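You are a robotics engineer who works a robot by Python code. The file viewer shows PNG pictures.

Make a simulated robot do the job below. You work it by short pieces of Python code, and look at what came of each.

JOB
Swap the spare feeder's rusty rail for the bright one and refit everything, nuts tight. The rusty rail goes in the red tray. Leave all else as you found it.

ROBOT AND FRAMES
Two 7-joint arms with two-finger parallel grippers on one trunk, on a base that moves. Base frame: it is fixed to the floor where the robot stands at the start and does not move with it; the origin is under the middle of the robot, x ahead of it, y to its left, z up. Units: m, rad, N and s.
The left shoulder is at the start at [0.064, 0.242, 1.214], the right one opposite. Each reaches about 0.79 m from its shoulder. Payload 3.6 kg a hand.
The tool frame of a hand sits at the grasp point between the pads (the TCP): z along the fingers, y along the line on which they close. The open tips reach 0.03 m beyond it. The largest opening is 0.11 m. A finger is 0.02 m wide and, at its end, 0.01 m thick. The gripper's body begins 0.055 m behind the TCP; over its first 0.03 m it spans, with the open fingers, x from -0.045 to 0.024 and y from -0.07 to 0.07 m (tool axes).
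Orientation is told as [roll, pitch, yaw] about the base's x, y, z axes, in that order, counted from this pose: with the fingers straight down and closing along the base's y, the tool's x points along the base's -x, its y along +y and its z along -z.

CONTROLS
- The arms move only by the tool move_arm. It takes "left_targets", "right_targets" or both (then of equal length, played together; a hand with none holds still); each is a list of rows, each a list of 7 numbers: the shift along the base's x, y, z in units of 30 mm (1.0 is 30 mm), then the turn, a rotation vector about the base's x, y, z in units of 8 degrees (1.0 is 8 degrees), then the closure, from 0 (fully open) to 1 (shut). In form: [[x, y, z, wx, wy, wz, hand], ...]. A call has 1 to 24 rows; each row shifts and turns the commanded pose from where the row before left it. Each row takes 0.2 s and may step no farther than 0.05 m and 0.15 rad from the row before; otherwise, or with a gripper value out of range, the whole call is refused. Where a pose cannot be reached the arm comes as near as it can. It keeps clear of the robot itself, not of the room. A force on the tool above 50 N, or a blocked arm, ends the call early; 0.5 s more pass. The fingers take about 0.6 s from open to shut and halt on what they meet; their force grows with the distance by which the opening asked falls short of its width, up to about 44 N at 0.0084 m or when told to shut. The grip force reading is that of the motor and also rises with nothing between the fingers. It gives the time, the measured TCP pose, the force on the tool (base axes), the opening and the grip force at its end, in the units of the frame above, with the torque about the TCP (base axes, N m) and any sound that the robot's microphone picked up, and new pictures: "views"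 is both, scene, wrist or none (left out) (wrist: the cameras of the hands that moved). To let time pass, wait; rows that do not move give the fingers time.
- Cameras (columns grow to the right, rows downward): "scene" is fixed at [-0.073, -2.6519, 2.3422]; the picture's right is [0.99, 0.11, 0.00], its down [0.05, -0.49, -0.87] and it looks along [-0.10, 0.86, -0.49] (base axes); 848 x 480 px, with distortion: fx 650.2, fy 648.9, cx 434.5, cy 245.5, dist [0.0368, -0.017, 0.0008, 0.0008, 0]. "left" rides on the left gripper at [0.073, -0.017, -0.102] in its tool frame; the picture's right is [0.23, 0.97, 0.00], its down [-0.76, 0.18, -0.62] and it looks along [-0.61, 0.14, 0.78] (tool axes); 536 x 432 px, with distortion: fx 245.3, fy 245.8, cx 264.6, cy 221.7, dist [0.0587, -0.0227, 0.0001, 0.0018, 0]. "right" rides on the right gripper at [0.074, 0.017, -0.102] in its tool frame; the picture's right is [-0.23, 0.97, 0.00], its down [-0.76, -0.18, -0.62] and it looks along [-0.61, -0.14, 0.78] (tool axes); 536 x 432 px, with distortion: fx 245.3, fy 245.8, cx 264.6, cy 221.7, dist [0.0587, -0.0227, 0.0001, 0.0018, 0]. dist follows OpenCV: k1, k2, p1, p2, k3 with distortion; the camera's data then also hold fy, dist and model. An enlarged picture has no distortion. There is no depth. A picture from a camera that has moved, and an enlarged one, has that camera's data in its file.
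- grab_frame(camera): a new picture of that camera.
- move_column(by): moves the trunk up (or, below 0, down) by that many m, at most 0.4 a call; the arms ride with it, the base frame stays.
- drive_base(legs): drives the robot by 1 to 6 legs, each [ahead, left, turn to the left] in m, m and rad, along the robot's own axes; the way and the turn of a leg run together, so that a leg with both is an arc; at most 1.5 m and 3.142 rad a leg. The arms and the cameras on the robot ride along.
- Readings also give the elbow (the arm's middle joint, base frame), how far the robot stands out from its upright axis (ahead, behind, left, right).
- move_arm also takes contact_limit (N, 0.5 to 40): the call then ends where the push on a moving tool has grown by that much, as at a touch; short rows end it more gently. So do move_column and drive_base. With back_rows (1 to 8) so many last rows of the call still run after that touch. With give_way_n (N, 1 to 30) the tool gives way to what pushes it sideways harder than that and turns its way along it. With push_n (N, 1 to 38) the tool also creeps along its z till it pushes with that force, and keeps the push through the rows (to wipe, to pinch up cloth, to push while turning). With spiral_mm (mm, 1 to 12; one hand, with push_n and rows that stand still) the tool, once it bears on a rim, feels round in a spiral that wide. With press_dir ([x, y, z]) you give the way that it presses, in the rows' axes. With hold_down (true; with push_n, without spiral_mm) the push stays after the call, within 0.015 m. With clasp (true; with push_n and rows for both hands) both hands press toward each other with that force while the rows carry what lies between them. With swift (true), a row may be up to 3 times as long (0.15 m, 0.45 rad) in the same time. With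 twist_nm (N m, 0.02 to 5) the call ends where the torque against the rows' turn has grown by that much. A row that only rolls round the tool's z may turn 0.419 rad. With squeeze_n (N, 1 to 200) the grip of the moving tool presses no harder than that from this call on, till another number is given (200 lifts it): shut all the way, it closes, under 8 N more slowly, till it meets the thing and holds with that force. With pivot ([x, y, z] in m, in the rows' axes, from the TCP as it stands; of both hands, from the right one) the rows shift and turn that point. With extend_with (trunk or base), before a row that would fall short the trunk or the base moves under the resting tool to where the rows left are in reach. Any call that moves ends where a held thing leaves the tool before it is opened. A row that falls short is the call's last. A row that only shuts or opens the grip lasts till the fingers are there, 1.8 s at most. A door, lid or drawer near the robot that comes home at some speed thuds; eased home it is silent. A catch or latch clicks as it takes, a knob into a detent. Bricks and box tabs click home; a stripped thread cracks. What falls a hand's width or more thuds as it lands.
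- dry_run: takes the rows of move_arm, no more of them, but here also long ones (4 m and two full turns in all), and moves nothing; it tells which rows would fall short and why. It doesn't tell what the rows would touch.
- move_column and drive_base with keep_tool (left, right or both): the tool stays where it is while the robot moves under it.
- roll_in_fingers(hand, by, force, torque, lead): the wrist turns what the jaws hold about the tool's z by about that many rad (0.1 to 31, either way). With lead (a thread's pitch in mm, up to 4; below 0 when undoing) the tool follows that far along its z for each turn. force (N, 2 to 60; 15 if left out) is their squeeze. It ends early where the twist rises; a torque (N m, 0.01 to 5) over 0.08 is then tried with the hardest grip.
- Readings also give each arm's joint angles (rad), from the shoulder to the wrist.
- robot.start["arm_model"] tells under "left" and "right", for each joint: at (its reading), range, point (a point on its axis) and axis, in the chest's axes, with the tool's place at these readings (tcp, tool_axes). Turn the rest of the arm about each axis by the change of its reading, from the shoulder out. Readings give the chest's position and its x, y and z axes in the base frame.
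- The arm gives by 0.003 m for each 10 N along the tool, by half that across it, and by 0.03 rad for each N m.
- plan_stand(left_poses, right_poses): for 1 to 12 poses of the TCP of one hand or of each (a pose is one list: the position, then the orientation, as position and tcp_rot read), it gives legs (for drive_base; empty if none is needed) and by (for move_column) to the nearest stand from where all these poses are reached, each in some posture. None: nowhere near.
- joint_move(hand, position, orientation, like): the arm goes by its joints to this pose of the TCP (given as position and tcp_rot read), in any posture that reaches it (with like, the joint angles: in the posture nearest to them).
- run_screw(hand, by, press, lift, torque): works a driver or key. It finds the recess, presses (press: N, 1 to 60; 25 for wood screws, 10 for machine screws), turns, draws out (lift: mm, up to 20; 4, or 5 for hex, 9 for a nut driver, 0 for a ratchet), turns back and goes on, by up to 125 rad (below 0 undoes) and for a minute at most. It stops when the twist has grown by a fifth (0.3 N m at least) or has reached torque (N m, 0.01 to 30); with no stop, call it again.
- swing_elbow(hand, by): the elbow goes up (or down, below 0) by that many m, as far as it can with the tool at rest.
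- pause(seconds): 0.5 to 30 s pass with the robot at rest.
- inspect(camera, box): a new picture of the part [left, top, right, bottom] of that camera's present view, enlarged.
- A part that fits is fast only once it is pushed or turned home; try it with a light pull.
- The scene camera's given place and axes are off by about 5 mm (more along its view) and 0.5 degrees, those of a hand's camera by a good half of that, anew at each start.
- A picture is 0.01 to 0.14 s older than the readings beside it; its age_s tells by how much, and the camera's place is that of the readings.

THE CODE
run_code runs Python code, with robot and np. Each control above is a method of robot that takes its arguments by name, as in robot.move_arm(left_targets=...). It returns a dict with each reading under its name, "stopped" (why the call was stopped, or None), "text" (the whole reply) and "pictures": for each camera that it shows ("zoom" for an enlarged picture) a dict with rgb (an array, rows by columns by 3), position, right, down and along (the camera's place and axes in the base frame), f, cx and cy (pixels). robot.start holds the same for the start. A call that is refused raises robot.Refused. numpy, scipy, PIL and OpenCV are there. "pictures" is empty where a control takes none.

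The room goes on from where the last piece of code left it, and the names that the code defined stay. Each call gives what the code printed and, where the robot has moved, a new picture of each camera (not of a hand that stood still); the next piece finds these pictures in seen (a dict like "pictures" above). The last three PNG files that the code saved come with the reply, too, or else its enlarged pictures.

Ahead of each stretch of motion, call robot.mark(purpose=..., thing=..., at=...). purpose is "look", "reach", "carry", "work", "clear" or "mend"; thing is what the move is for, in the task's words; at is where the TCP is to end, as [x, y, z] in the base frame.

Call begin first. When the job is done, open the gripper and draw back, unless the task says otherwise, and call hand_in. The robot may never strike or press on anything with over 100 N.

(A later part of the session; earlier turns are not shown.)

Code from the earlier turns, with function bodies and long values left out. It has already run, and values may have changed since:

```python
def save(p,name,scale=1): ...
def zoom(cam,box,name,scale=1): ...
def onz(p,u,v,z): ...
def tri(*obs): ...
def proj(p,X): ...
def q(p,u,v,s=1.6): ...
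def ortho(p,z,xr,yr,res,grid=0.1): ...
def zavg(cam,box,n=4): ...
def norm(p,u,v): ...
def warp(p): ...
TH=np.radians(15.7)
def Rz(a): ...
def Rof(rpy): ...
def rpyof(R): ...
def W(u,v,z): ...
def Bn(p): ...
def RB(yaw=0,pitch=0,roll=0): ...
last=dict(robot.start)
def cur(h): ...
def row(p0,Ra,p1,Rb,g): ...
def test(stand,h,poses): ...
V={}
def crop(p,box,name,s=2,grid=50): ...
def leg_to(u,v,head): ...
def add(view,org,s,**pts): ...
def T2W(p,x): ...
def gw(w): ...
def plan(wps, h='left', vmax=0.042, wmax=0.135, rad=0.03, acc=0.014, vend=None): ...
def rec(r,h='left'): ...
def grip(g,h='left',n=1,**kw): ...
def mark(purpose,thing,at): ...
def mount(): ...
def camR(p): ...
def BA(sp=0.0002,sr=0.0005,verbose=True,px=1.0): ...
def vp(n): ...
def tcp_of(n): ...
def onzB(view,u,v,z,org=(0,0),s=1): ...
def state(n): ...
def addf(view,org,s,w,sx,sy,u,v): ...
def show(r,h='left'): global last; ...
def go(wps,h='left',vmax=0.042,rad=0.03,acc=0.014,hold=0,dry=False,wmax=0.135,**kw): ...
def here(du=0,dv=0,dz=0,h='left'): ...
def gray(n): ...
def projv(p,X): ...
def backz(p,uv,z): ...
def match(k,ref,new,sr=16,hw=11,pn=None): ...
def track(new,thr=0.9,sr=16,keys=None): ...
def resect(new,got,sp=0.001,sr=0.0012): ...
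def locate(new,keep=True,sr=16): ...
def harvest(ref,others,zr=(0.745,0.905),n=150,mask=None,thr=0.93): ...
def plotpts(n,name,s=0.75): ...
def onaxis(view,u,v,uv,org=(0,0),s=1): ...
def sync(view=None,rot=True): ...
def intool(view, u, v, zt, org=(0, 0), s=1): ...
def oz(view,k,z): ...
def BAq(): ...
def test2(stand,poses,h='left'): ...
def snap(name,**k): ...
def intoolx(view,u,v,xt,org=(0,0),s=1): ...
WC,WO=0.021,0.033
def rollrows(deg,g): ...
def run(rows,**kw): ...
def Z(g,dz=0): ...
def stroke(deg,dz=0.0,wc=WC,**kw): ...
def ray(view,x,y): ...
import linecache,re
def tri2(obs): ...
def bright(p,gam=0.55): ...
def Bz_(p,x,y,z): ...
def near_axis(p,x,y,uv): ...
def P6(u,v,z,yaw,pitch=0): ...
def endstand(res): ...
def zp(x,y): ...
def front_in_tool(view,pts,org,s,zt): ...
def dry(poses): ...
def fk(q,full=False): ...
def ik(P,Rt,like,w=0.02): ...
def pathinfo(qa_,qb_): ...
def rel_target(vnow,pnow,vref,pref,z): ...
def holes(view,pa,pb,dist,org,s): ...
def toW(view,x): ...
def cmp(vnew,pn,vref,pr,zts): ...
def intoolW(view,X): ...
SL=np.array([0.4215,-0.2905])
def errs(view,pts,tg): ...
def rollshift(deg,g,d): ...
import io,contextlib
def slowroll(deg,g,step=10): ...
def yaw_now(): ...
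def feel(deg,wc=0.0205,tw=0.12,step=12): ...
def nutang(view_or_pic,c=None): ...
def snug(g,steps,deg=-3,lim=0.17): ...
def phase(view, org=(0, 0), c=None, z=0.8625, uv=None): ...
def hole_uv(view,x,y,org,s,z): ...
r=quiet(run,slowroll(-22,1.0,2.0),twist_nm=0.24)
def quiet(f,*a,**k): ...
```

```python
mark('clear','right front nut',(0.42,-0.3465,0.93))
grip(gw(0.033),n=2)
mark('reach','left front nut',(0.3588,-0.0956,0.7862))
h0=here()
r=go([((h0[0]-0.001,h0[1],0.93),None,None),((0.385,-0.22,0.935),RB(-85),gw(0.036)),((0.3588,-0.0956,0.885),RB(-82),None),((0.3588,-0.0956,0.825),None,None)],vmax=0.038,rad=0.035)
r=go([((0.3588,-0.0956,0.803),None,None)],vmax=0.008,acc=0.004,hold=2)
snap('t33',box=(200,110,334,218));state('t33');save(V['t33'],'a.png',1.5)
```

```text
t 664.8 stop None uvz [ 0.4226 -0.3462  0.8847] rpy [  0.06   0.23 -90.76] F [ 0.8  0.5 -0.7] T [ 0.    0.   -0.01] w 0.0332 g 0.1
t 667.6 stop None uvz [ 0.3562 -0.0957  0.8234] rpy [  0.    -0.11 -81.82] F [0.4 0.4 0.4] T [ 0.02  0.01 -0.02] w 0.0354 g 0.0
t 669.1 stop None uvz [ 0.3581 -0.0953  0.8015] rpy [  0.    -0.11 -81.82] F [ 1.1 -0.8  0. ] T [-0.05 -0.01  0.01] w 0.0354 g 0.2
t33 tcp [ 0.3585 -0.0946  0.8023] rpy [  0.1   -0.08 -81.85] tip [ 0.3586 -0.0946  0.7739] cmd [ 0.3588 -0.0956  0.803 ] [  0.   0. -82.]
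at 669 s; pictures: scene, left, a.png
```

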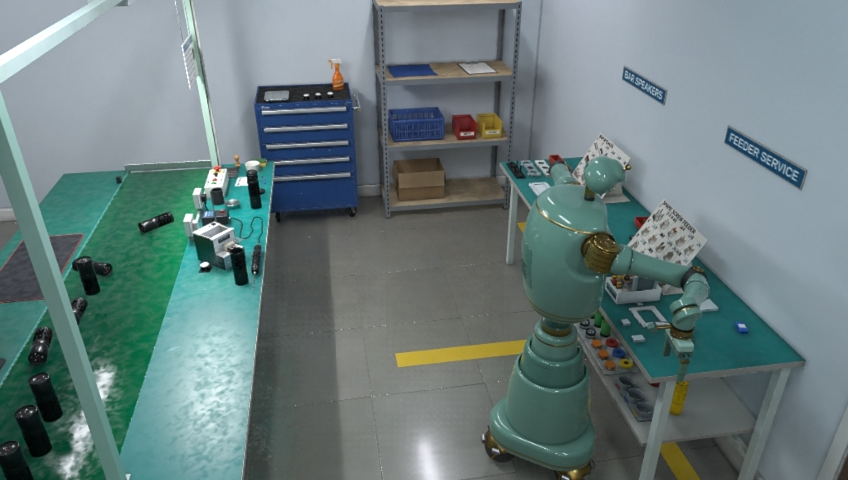

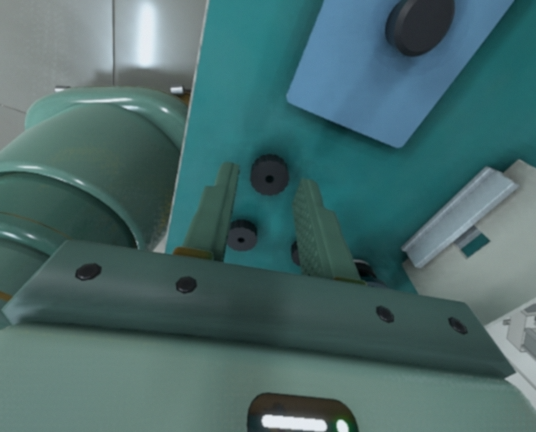

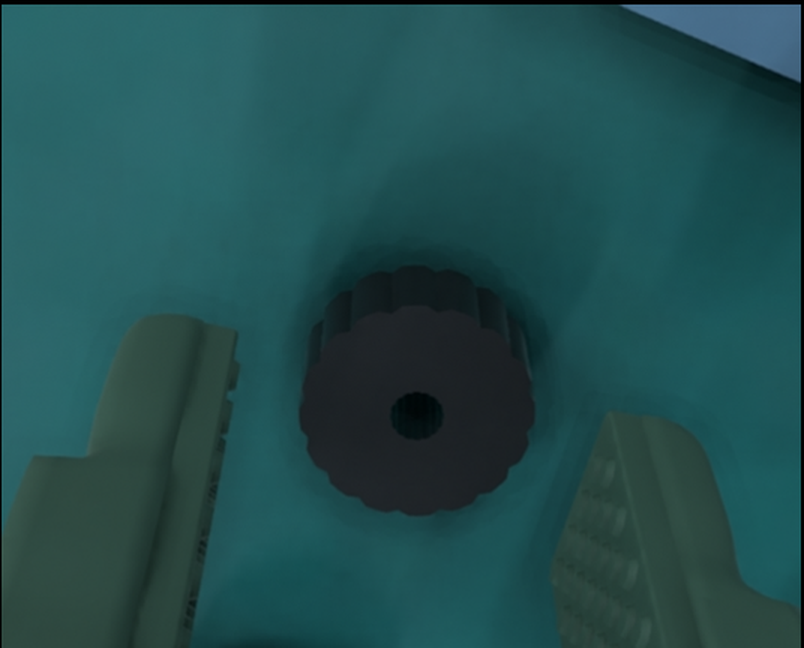

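```python
n_=onzB('t33',417,415,0.765,(0,0),1.5);t_=Bn(tcp_of('t33')[0]);print(n_,n_-t_)
h0=here();tg=h0[:2]+0.5*(n_-t_)[:2]+0.5*(n_-h0)[:2];print(tg)
r=quiet(go,[((tg[0],tg[1],0.795),None,None),((tg[0],tg[1],0.7864),None,None)],vmax=0.006,acc=0.003,rad=0.003,hold=2)
quiet(grip,gw(0.019),n=2)
snap('t34',box=(200,125,334,233));state('t34');save(V['t34'],'b.png',1.5)
mark('carry','left front nut',(0.4215,-0.2905,0.887))
h0=here()
r=quiet(go,[((h0[0]+0.002,h0[1]-0.003,0.885),None,None),((0.395,-0.20,0.935),None,None),((0.4205,-0.2905,0.932),None,None),((0.4213,-0.2905,0.915),None,None)],vmax=0.035,rad=0.035)
r=quiet(go,[((0.4213,-0.2905,0.9005),None,None)],vmax=0.004,acc=0.003,hold=4)
snap('t35');locate('t35');crop(V['t35'],(800,450,1350,950),'a.png',2,50)
```

```text
[ 0.3601 -0.0945  0.765 ] [ 0.0016  0.0001 -0.0373]
[ 0.3602 -0.095 ]
t 670.6 stop None uvz [ 0.3598 -0.0954  0.7871] rpy [  0.11  -0.11 -81.82] F [ 1.3  0.3 -0.3] T [0.02 0.   0.01] w 0.0354 g 0.1
t 671.4 stop None uvz [ 0.3592 -0.0947  0.7861] rpy [  0.    -0.11 -81.82] F [-0.1 -0.2  0.3] T [-0.01  0.05  0.01] w 0.024 g 26.1
t34 tcp [ 0.3588 -0.0944  0.7861] rpy [ -0.04  -0.14 -81.77] tip [ 0.3588 -0.0945  0.7577] cmd [ 0.3602 -0.095   0.7864] [  0.   0. -82.]
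t 674.0 stop None uvz [ 0.4189 -0.2936  0.9149] rpy [  0.    -0.11 -81.82] F [-0.  -0.1  0.6] T [-0.   -0.05 -0.02] w 0.024 g 26.1
t 675.8 stop None uvz [ 0.4198 -0.2922  0.9012] rpy [  0.    -0.11 -81.82] F [-0.4 -0.3  1. ] T [ 0.   -0.02 -0.04] w 0.024 g 26.1
t35 n 24 / 30 rms 0.92 corr [-1.  -0.8  0.8  0.8  1.9 -1.4]
t35 tcp [ 0.42   -0.2916  0.9014] rpy [  0.    -0.09 -81.82] tip [ 0.42   -0.2917  0.873 ] cmd [ 0.4213 -0.2905  0.9005] [  0.   0. -82.]
at 676 s; pictures: scene, left, b.png, a.png
```

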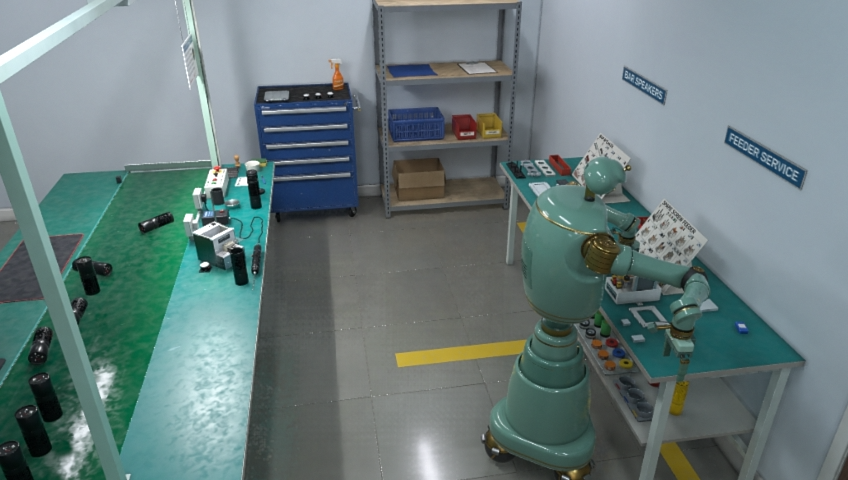

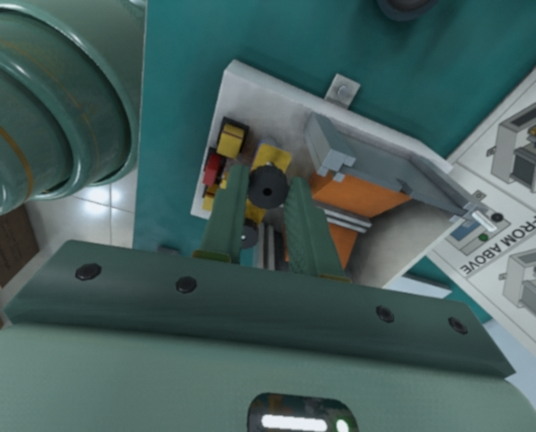

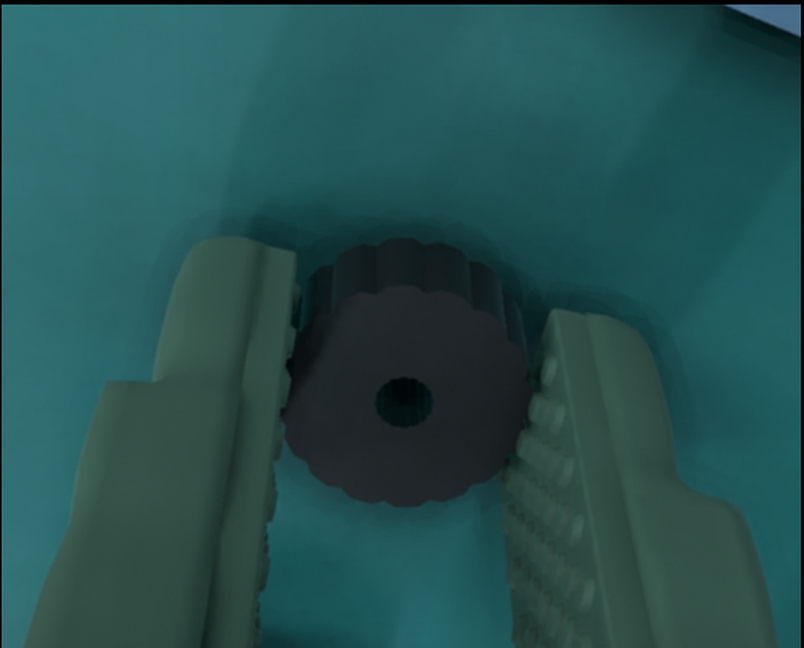

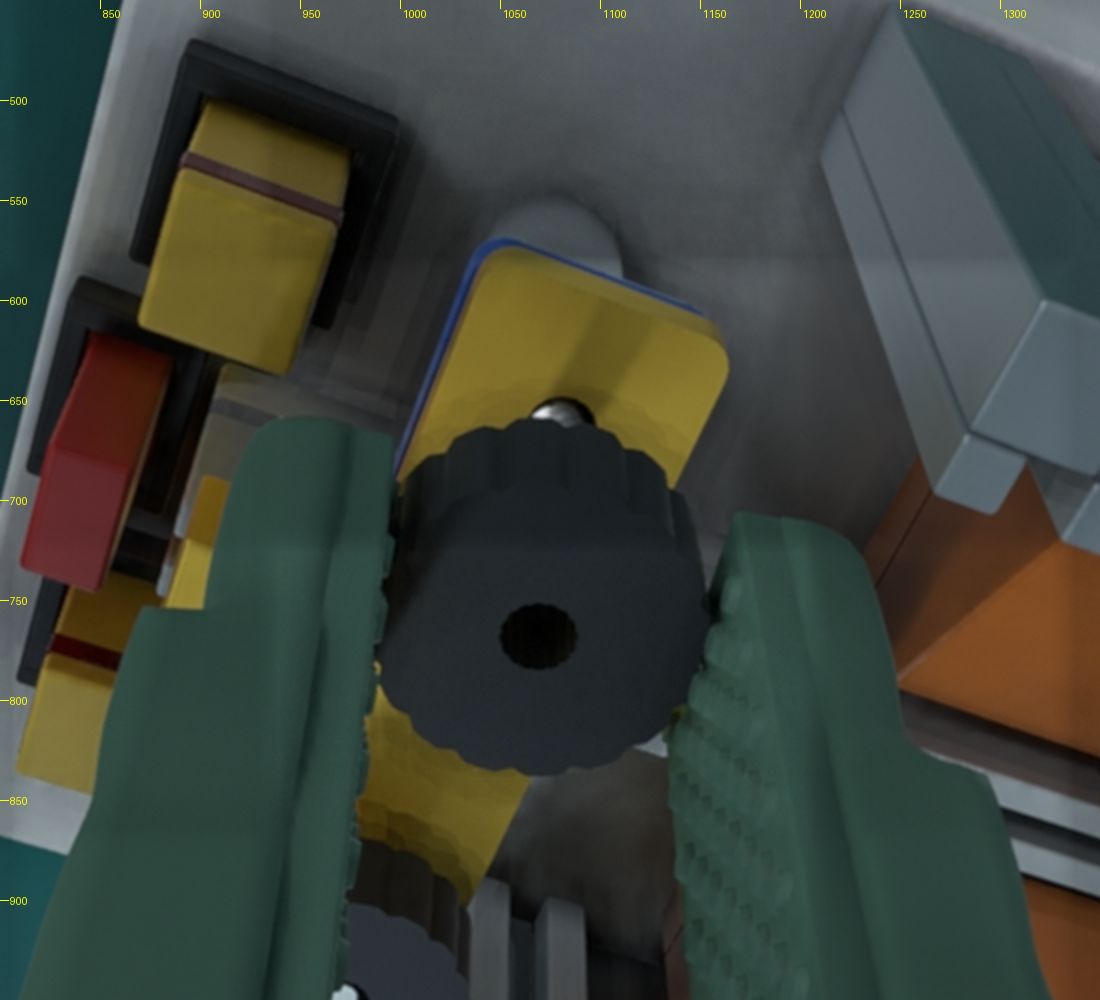

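```python
NUT=intool('t35',539,636,0.0211,(800,450),2)+[0,0,0.014];e=errs('t35',[NUT],[SL])[0];print(NUT,e)
h0=here()
r=quiet(go,[((h0[0]-0.68*e[0],h0[1]-0.68*e[1],h0[2]-0.0015),None,None),((h0[0]-0.68*e[0],h0[1]-0.68*e[1],0.884),None,None)],vmax=0.002,acc=0.0008,rad=0.0005,contact_limit=5,hold=2)
snap('t36');locate('t36');print(errs('t36',[NUT],[SL]));crop(V['t36'],(800,450,1350,950),'a.png',2,50)
```

```text
[0.0002 0.     0.0351] [-0.0015 -0.001   0.8663]
t 678.3 stop row 10 the force on the tool changed uvz [ 0.4206 -0.2907  0.8882] rpy [  0.    -0.11 -81.82] F [-0.1 -0.4  2. ] T [-0.01  0.02  0.05] w 0.024 g 25.5
t36 n 21 / 29 rms 0.89 corr [-0.4 -0.5  0.7 -0.2 -0.8  0.1]
t36 tcp [ 0.421  -0.2902  0.8879] rpy [ -0.04  -0.04 -81.81] tip [ 0.421  -0.2902  0.8595] cmd [ 0.4223 -0.2898  0.8882] [  0.   0. -82.]
[array([-0.0005,  0.0005,  0.8528])]
at 678 s; pictures: scene, left, a.png
```

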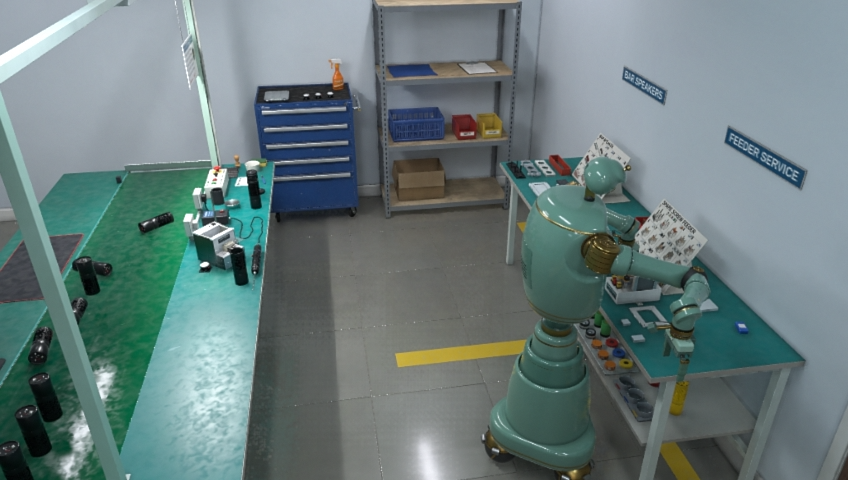

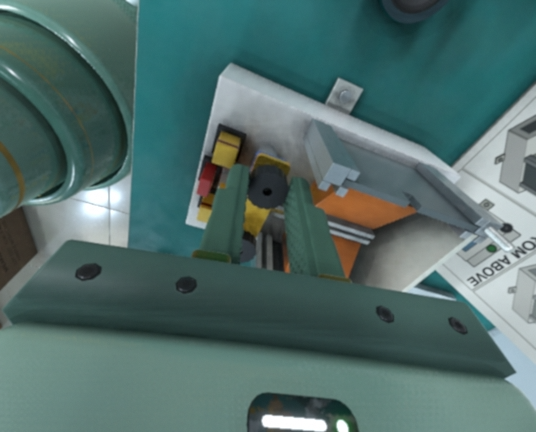

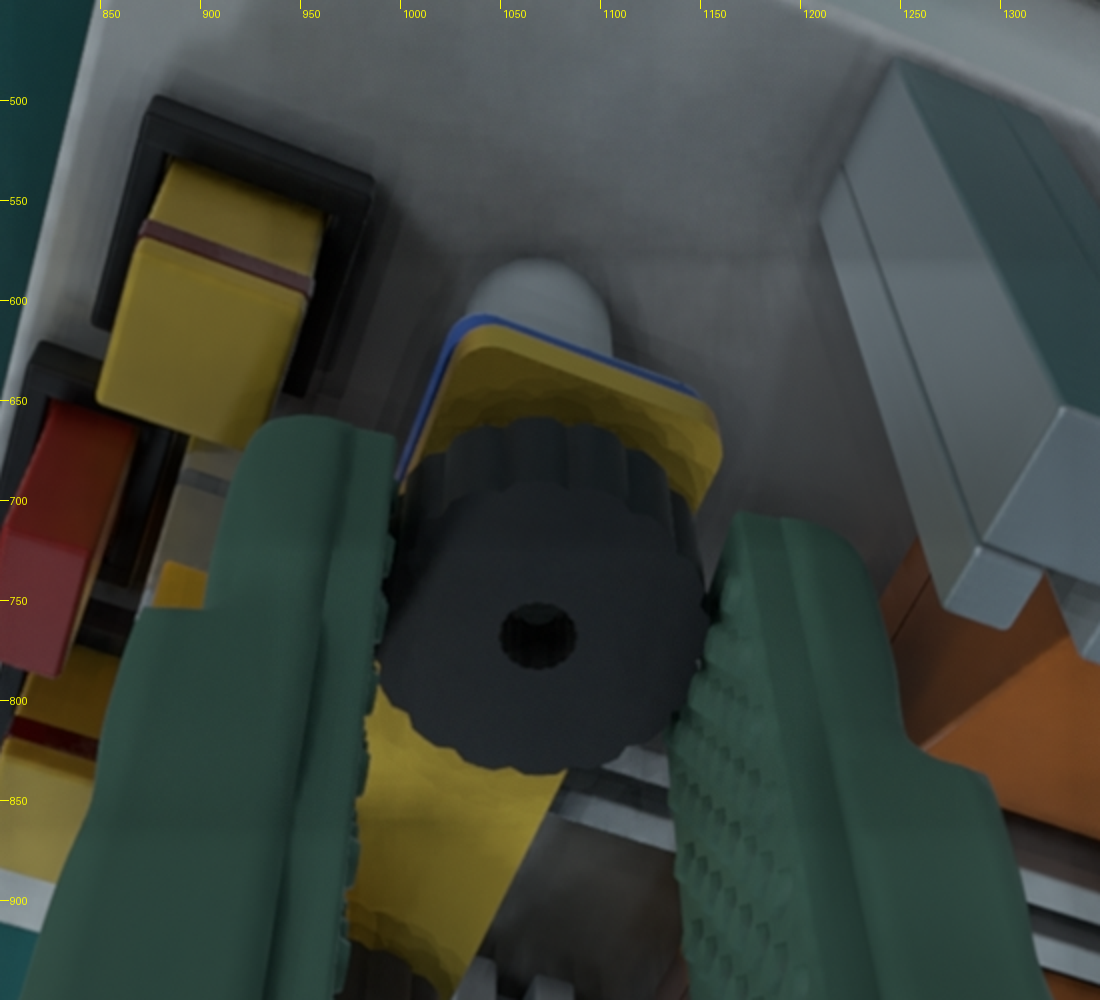

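```python
mark('work','left front nut',(0.4215,-0.2905,0.8866))
r=quiet(run,Z(gw(0.019),-0.0007)+rollshift(-106,gw(0.019),(0.0,-0.0002,-0.0002))+Z(gw(0.019)))
rows=Z(gw(WO))+rollshift(106,gw(WO),(0.0,0.0,-0.0003))+Z(gw(WO))+Z(gw(WC))+rollrows(-106,gw(WC))+Z(gw(WC))
r=quiet(run,rows)
snap('t37');locate('t37');crop(V['t37'],(800,450,1350,950),'a.png',2,50)
```

```text
t 680.0 stop None uvz [ 0.4205 -0.2905  0.8879] rpy [ -0.11  -0.29 172.3 ] F [-1.1  0.7 -1.5] T [-0.04 -0.01  0.01] w 0.024 g 26.1
t 684.4 stop None uvz [ 0.4224 -0.2899  0.8868] rpy [  0.11   0.11 171.95] F [ 4.8 -1.1 -0.1] T [-0.   -0.08 -0.03] w 0.0235 g 12.8
t37 n 13 / 14 rms 0.98 corr [-0.7  0.3 -0.6 -0.3 -0.6  2.3]
t37 tcp [ 0.423  -0.2907  0.8864] rpy [  0.11   0.08 172.15] tip [ 0.423  -0.2908  0.8581] cmd [ 0.4223 -0.29    0.887 ] [  0.   0. 172.]
at 684 s; pictures: scene, left, a.png
```

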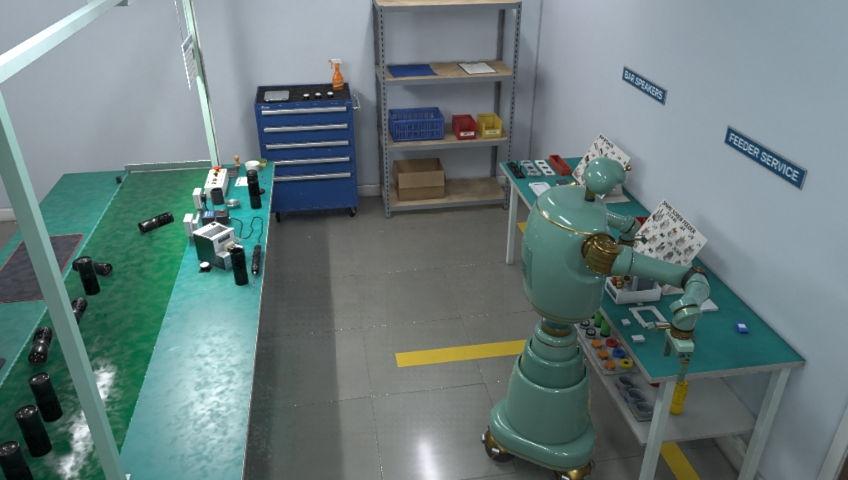

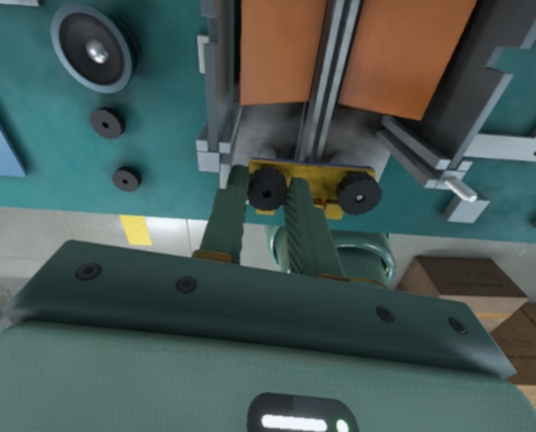

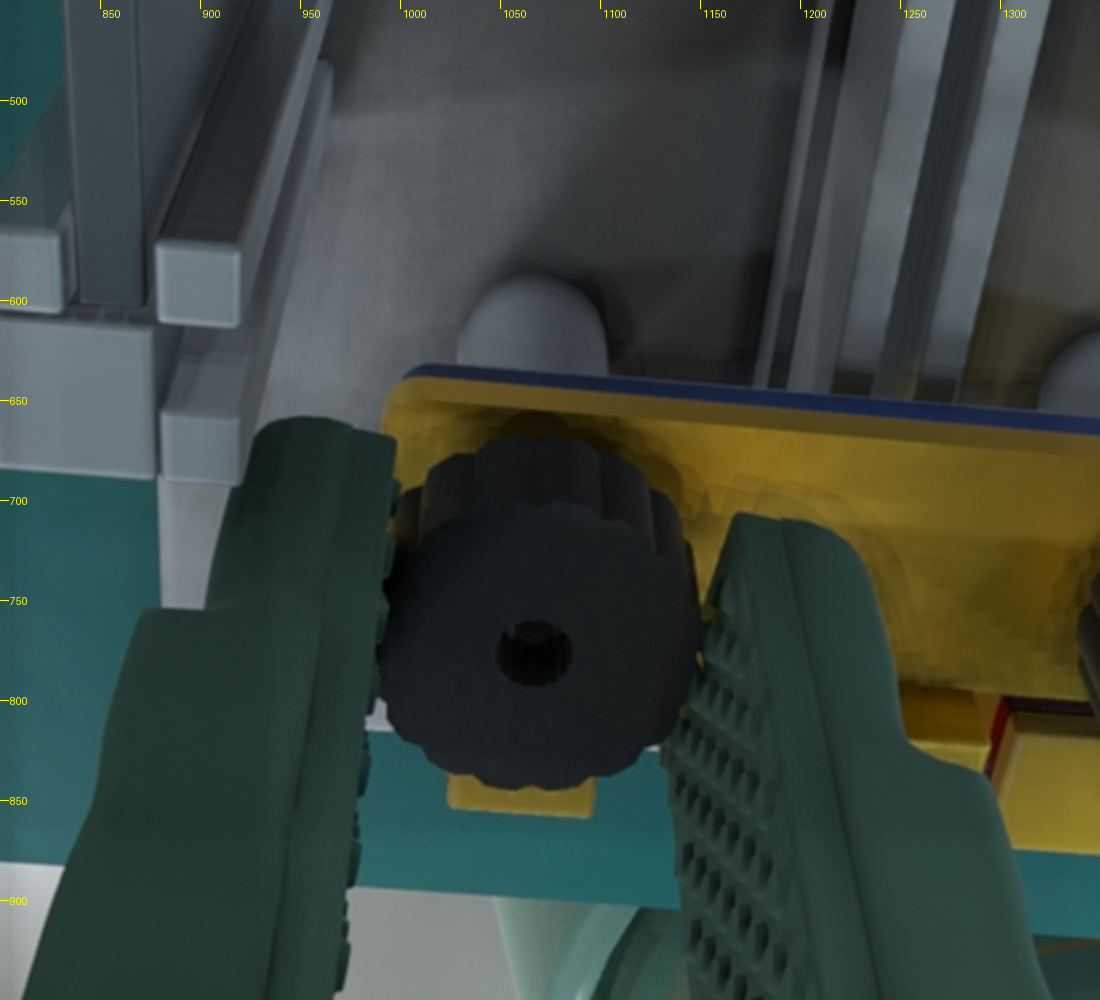

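```python
rows=Z(gw(WO))+rollshift(106,gw(WO),(-0.001,0.0,0.0))+Z(gw(WO))+Z(gw(WC))+rollrows(-106,gw(WC))+Z(gw(WC))
r=quiet(run,rows)
for i in range(9):
    r=quiet(stroke,-106)
    if r['stopped'] or abs(last['left_wrist_torque'][2])>0.12: break
snap('t38');locate('t38');crop(V['t38'],(800,450,1350,950),'a.png',2,50)
```

```text
t 689.1 stop None uvz [ 0.4197 -0.2899  0.887 ] rpy [  0.34  -0.11 171.95] F [ 2.6 -3.3  0.9] T [ 0.01 -0.03  0.02] w 0.0245 g 14.9
t 693.4 stop None uvz [ 0.4212 -0.29    0.8872] rpy [ -0.06   0.   172.41] F [ 5.4 -2.1 -0.2] T [-0.11 -0.19  0.01] w 0.0238 g 11.7
t 697.9 stop None uvz [ 0.4221 -0.2904  0.8864] rpy [ -0.11   0.06 172.76] F [ 6.5  0.3 -0.7] T [-0.04 -0.18  0.06] w 0.0243 g 14.7
t 703.0 stop None uvz [ 0.4211 -0.2901  0.8855] rpy [  0.06   0.11 172.13] F [ 4.9 -1.2 -0.2] T [-0.13 -0.12  0.06] w 0.0239 g 12.0
t 707.8 stop None uvz [ 0.422  -0.2896  0.886 ] rpy [  0.17   0.   172.24] F [ 3.6 -0.5  1.1] T [-0.   -0.05  0.03] w 0.0244 g 14.5
t 712.6 stop None uvz [ 0.4204 -0.2899  0.8871] rpy [  0.11   0.06 172.3 ] F [ 3.7 -0.5 -0.1] T [-0.02 -0.13  0.04] w 0.0234 g 11.8
t 716.6 stop None uvz [ 0.4199 -0.2898  0.8866] rpy [  0.17  -0.23 172.13] F [ 1.5 -0.2  0.1] T [ 0.04 -0.02  0.02] w 0.024 g 14.7
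t 720.5 stop None uvz [ 0.421  -0.2897  0.886 ] rpy [  0.11  -0.34 172.24] F [-2.1  0.5  0.6] T [-0.03 -0.    0.05] w 0.0236 g 11.4
t 724.4 stop None uvz [ 0.4205 -0.2896  0.8864] rpy [  0.23  -0.23 172.41] F [ 1.5  1.4 -0.8] T [ 0.01 -0.05  0.02] w 0.0242 g 14.9
t 728.4 stop None uvz [ 0.4213 -0.2901  0.8864] rpy [  0.11   0.4  172.36] F [ 5.9 -1.2  0.4] T [-0.02 -0.15  0.03] w 0.0237 g 11.2
t38 n 13 / 13 rms 1.05 corr [-1.3  1.1 -1.5 -1.1 -0.6  2.6]
t38 tcp [ 0.4225 -0.2906  0.8871] rpy [  0.07   0.4  172.51] tip [ 0.4227 -0.2907  0.8587] cmd [ 0.4213 -0.29    0.887 ] [  0.   0. 172.]
at 728 s; pictures: scene, a.png
```

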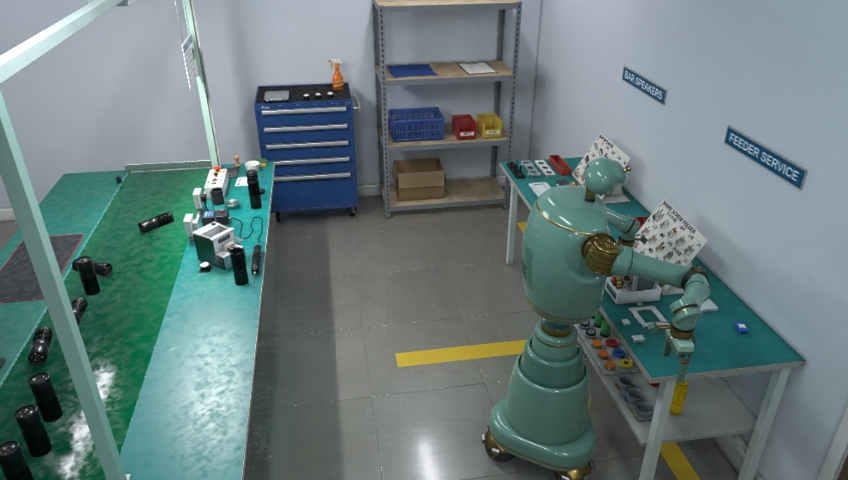

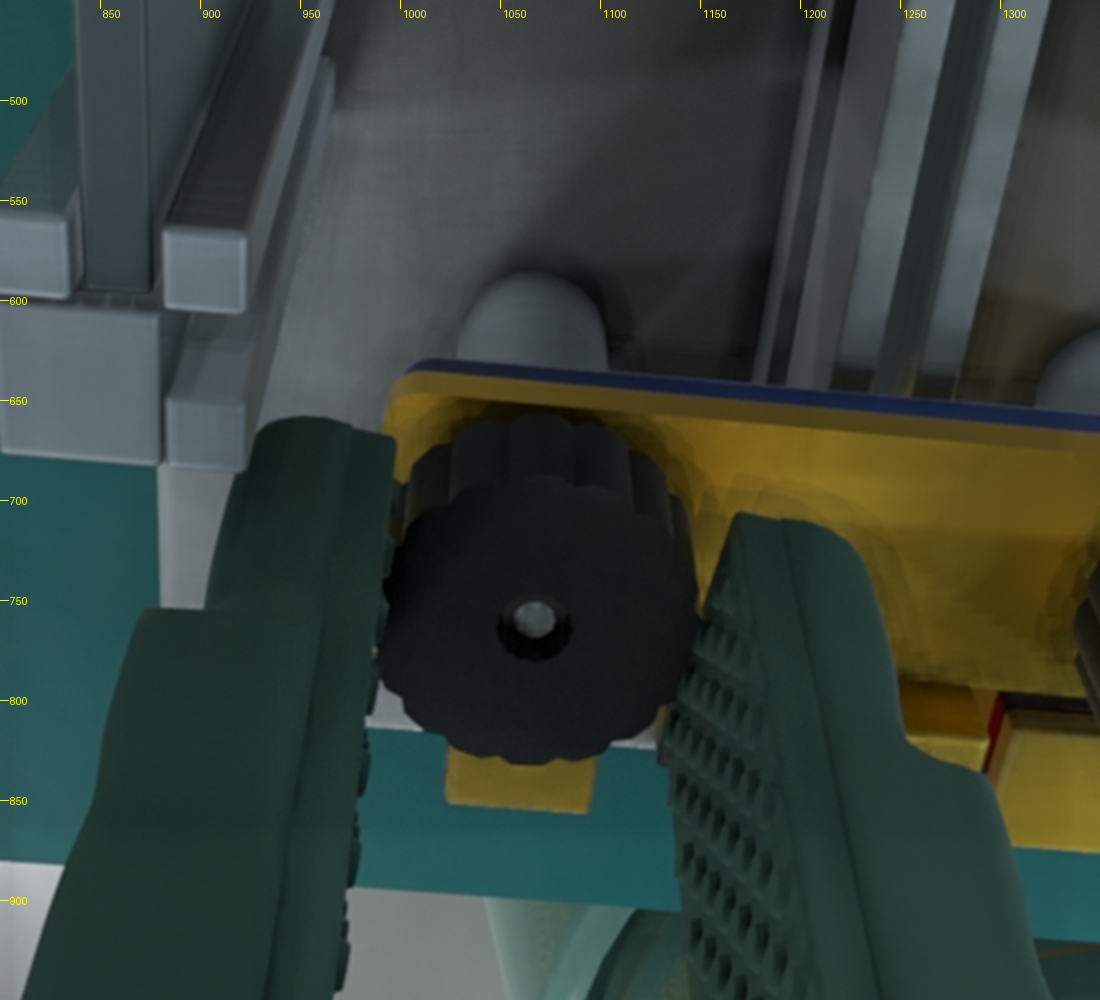

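```python
r=feel(-106,step=15)
print(r['stopped'],yaw_now())
if not r['stopped']:
    quiet(run,Z(gw(WO))+rollrows(106,gw(WO))+Z(gw(WO))+Z(1.0)*2);print(last['left_wrist_torque'],last['left_grip_force'])
    r=quiet(run,slowroll(-48,1.0,8)+slowroll(-58,1.0,3.4),twist_nm=0.23);print(last['left_wrist_torque'],yaw_now(),r['stopped'])
snap('t39');locate('t39');crop(V['t39'],(800,450,1350,950),'a.png',2,50)
```

```text
t 731.8 stop None uvz [ 0.4199 -0.29    0.8868] rpy [  0.17  -0.06 -81.82] F [ 2.4 -0.5  0.9] T [0.   0.01 0.05] w 0.0241 g 17.9
t 733.9 stop None uvz [ 0.4204 -0.2902  0.8866] rpy [  0.17  -0.23 172.36] F [ 2.  -1.7  0.3] T [-0.   -0.08  0.  ] w 0.0241 g 17.5
None 172.35536568123996
t 736.7 stop None uvz [ 0.4199 -0.2901  0.8872] rpy [  0.29  -0.23 -81.59] F [ 1.2 -0.5  1.8] T [ 0.   -0.1   0.03] w 0.0234 g 44.0
[0.03, -0.1, 0.03] 44.0
t 743.6 stop row 24 the torque grew uvz [ 0.4198 -0.29    0.887 ] rpy [  0.34   0.11 175.39] F [ 2.7 -1.1  1.8] T [-0.06 -0.06 -0.14] w 0.0234 g 44.4
[-0.04, -0.07, -0.14] 175.39204199543335 stopped in row 24 (left hand): the torque grew by the amount asked; the commanded pose is now the measured one
t39 n 14 / 14 rms 0.85 corr [-0.8  0.2 -0.5  0.1 -0.2  0.5]
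t39 tcp [ 0.4216 -0.2904  0.8871] rpy [  0.27   0.14 175.35] tip [ 0.4216 -0.2906  0.8587] cmd [ 0.421  -0.2905  0.8873] [  0.31   0.12 175.36]
at 744 s; pictures: scene, left, a.png
```

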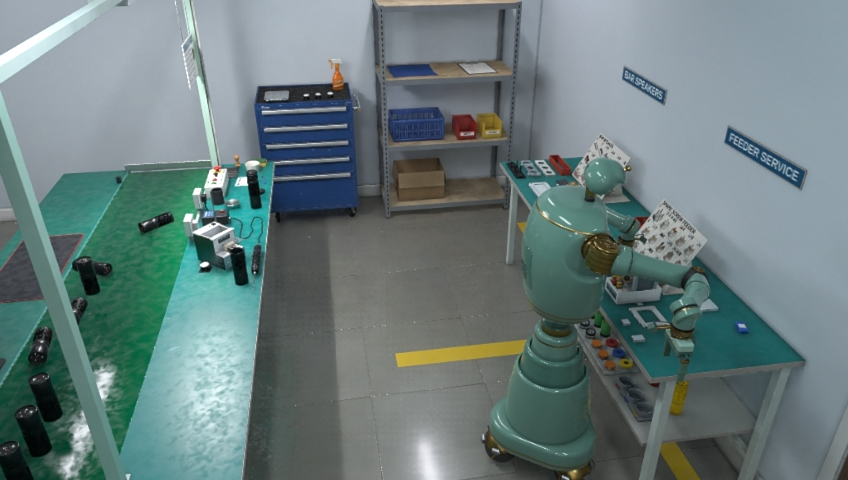

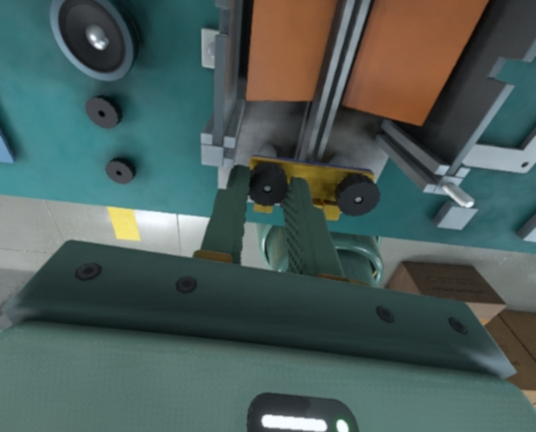

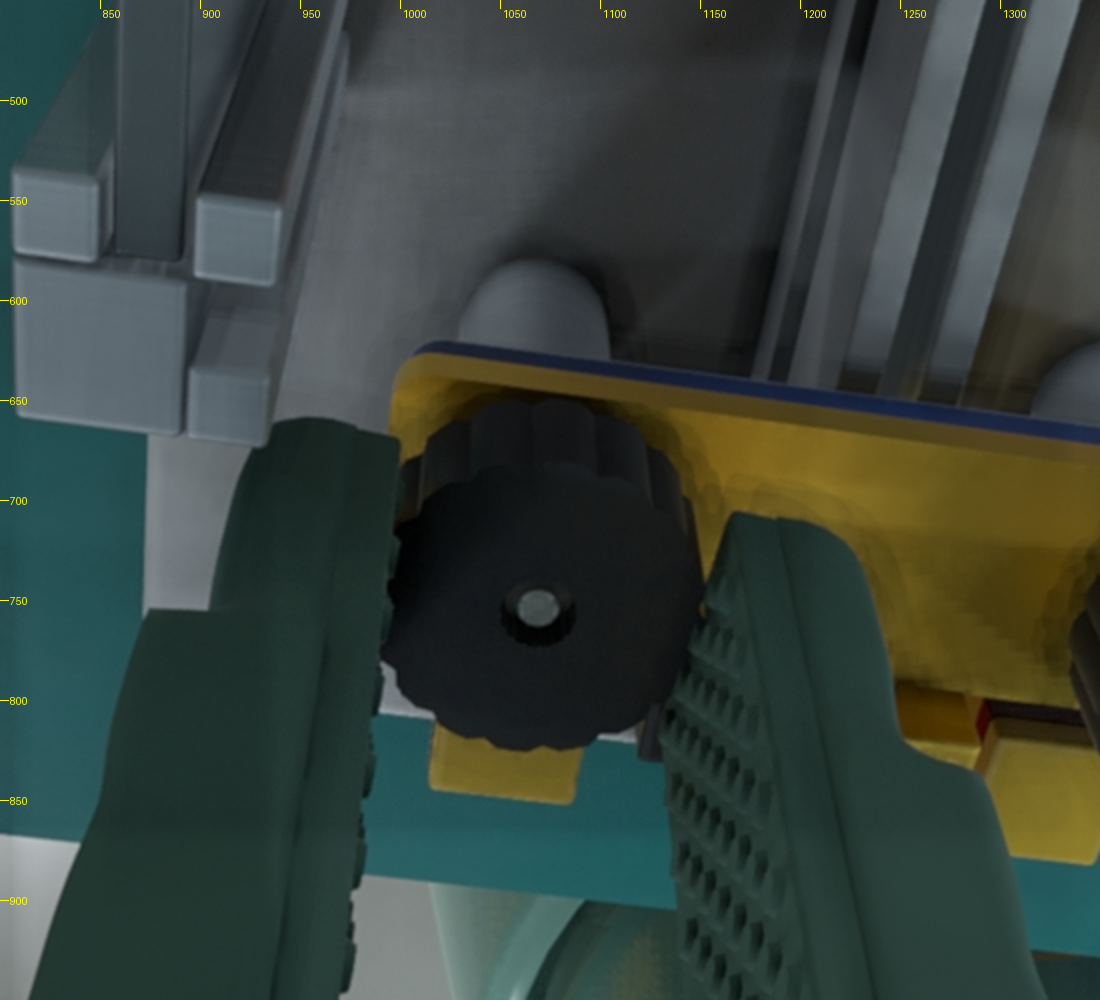

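```python
mark('clear','left front nut',(0.421,-0.2905,0.93))
quiet(grip,gw(0.033),n=2)
mark('reach','front wall',(0.5017,-0.0826,0.8348))
h0=here()
r=quiet(go,[((h0[0]-0.001,h0[1],0.93),None,None),((0.455,-0.19,0.945),RB(-135),gw(0.028)),((0.5017,-0.0826,0.915),RB(-89.4),gw(0.022)),((0.5017,-0.0826,0.885),None,None)],vmax=0.038,rad=0.02,wmax=0.145)
r=quiet(go,[((0.5017,-0.0826,0.862),None,None)],vmax=0.008,acc=0.004,hold=2)
snap('t40');locate('t40');crop(V['t40'],(800,150,1400,950),'a.png',1.4,50);crop(V['wall_down'],(800,150,1400,950),'b.png',1.4,50);state('wall_down');state('wall_grip');state('wall_up')
```

```text
t 744.6 stop None uvz [ 0.4195 -0.29    0.8871] rpy [  0.29   0.06 175.91] F [ 0.7 -0.4  0.6] T [-0.03 -0.   -0.01] w 0.0331 g 0.1
t 748.1 stop None uvz [ 0.5009 -0.0824  0.883 ] rpy [ -0.17   0.06 -89.15] F [-0.   0.3 -0.1] T [0.01 0.01 0.  ] w 0.0221 g 0.2
t 749.6 stop None uvz [ 0.5011 -0.0826  0.8612] rpy [ -0.17   0.06 -89.27] F [-1.1  0.6  0.6] T [0.01 0.05 0.  ] w 0.0221 g 0.1
t40 n 7 / 10 rms 0.58 corr [-0.8 -0.6 -0.1  0.8 -2.   0.1]
t40 tcp [ 0.5016 -0.0828  0.8615] rpy [ -0.07   0.04 -89.1 ] tip [ 0.5015 -0.0828  0.8331] cmd [ 0.5017 -0.0826  0.862 ] [  0.    0.  -89.4]
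wall_down tcp [ 0.5018 -0.0827  0.8337] rpy [  0.06   0.17 -89.43] tip [ 0.5018 -0.0826  0.8053] cmd [ 0.5017 -0.0826  0.862 ] [  0.    0.  -89.4]
wall_grip tcp [ 0.4489 -0.3174  0.8907] rpy [ -0.02   0.2  -89.55] tip [ 0.4489 -0.3173  0.8623] cmd [ 0.5017 -0.0826  0.862 ] [  0.    0.  -89.4]
wall_up tcp [ 0.4485 -0.3184  0.9666] rpy [  0.02   0.16 -89.5 ] tip [ 0.4486 -0.3184  0.9382] cmd [ 0.5017 -0.0826  0.862 ] [  0.    0.  -89.4]
at 750 s; pictures: scene, left, a.png, b.png
```

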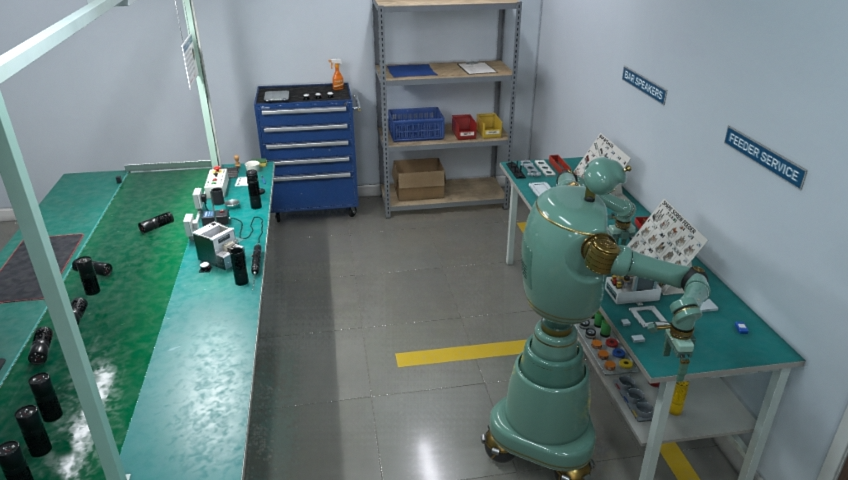

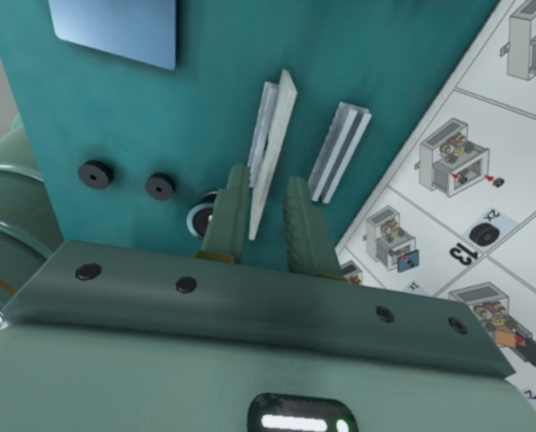

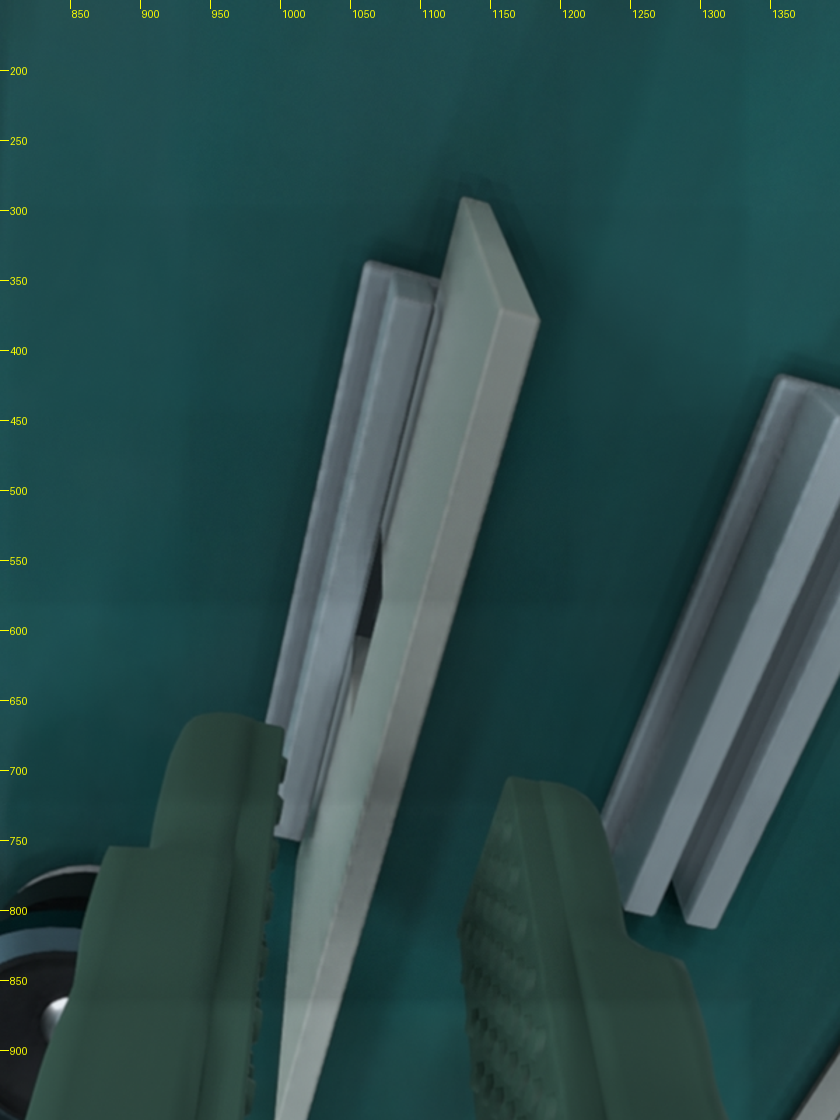

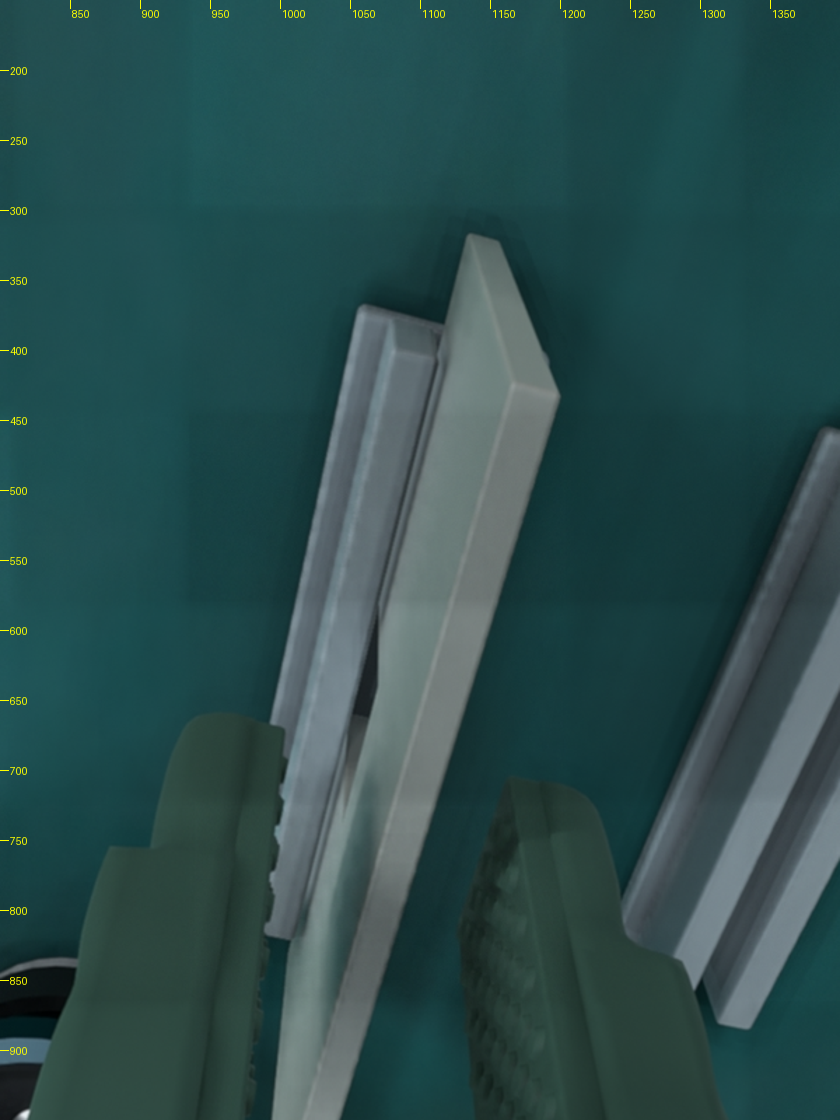

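```python
r=quiet(go,[((0.5018,-0.0826,0.8347),RB(-89.5),None)],vmax=0.008,acc=0.004,hold=2)
quiet(grip,1.0,n=2)
snap('t41',box=(200,37,350,240));
mark('carry','front wall',(0.4487,-0.3174,0.8907))
r=quiet(go,[((0.5018,-0.0826,0.862),None,None)],vmax=0.006,acc=0.003,contact_limit=12)
assert not r['stopped']
r=quiet(go,[((0.50,-0.088,0.97),None,None),((0.455,-0.28,0.995),None,None),((0.4487,-0.3174,0.99),None,None)],vmax=0.033,rad=0.04,acc=0.01)
r=quiet(go,[((0.4487,-0.3174,0.9665),None,None)],vmax=0.005,acc=0.003,hold=4)
snap('t42');locate('t42');crop(V['t42'],(800,150,1400,950),'a.png',1.4,50);crop(V['wall_up'],(800,150,1400,950),'b.png',1.4,50)
```

```text
t 751.2 stop None uvz [ 0.5012 -0.0819  0.8349] rpy [ -0.17   0.06 -89.27] F [ 0.6 -0.5  0.1] T [-0.01 -0.01  0.04] w 0.0221 g 0.1
t 752.0 stop None uvz [ 0.5011 -0.0817  0.835 ] rpy [ -0.17   0.06 -89.27] F [ 0.3  0.7 -0.1] T [ 0.01 -0.03  0.  ] w 0.0031 g 43.9
t 753.7 stop None uvz [ 0.5014 -0.0803  0.8625] rpy [ -0.17   0.06 -89.27] F [-0.2  0.3 -1.2] T [-0.02 -0.    0.  ] w 0.0031 g 43.6
t 756.6 stop None uvz [ 0.4472 -0.3138  0.9907] rpy [ -0.17   0.17 -89.27] F [ 1.2  1.1 -0.8] T [0.03 0.01 0.  ] w 0.0031 g 43.6
t 758.7 stop None uvz [ 0.4485 -0.3158  0.9661] rpy [ -0.17   0.06 -89.27] F [-0.2 -0.4 -0.6] T [ 0.02 -0.01  0.04] w 0.0031 g 44.3
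t42 n 58 / 62 rms 0.54 corr [-0.9 -0.7 -0.5  0.7  0.1  0.5]
t42 tcp [ 0.449  -0.3167  0.9667] rpy [ -0.15  -0.02 -89.2 ] tip [ 0.4489 -0.3167  0.9383] cmd [ 0.4487 -0.3174  0.9665] [  0.    0.  -89.5]
at 759 s; pictures: scene, left, a.png, b.png
```

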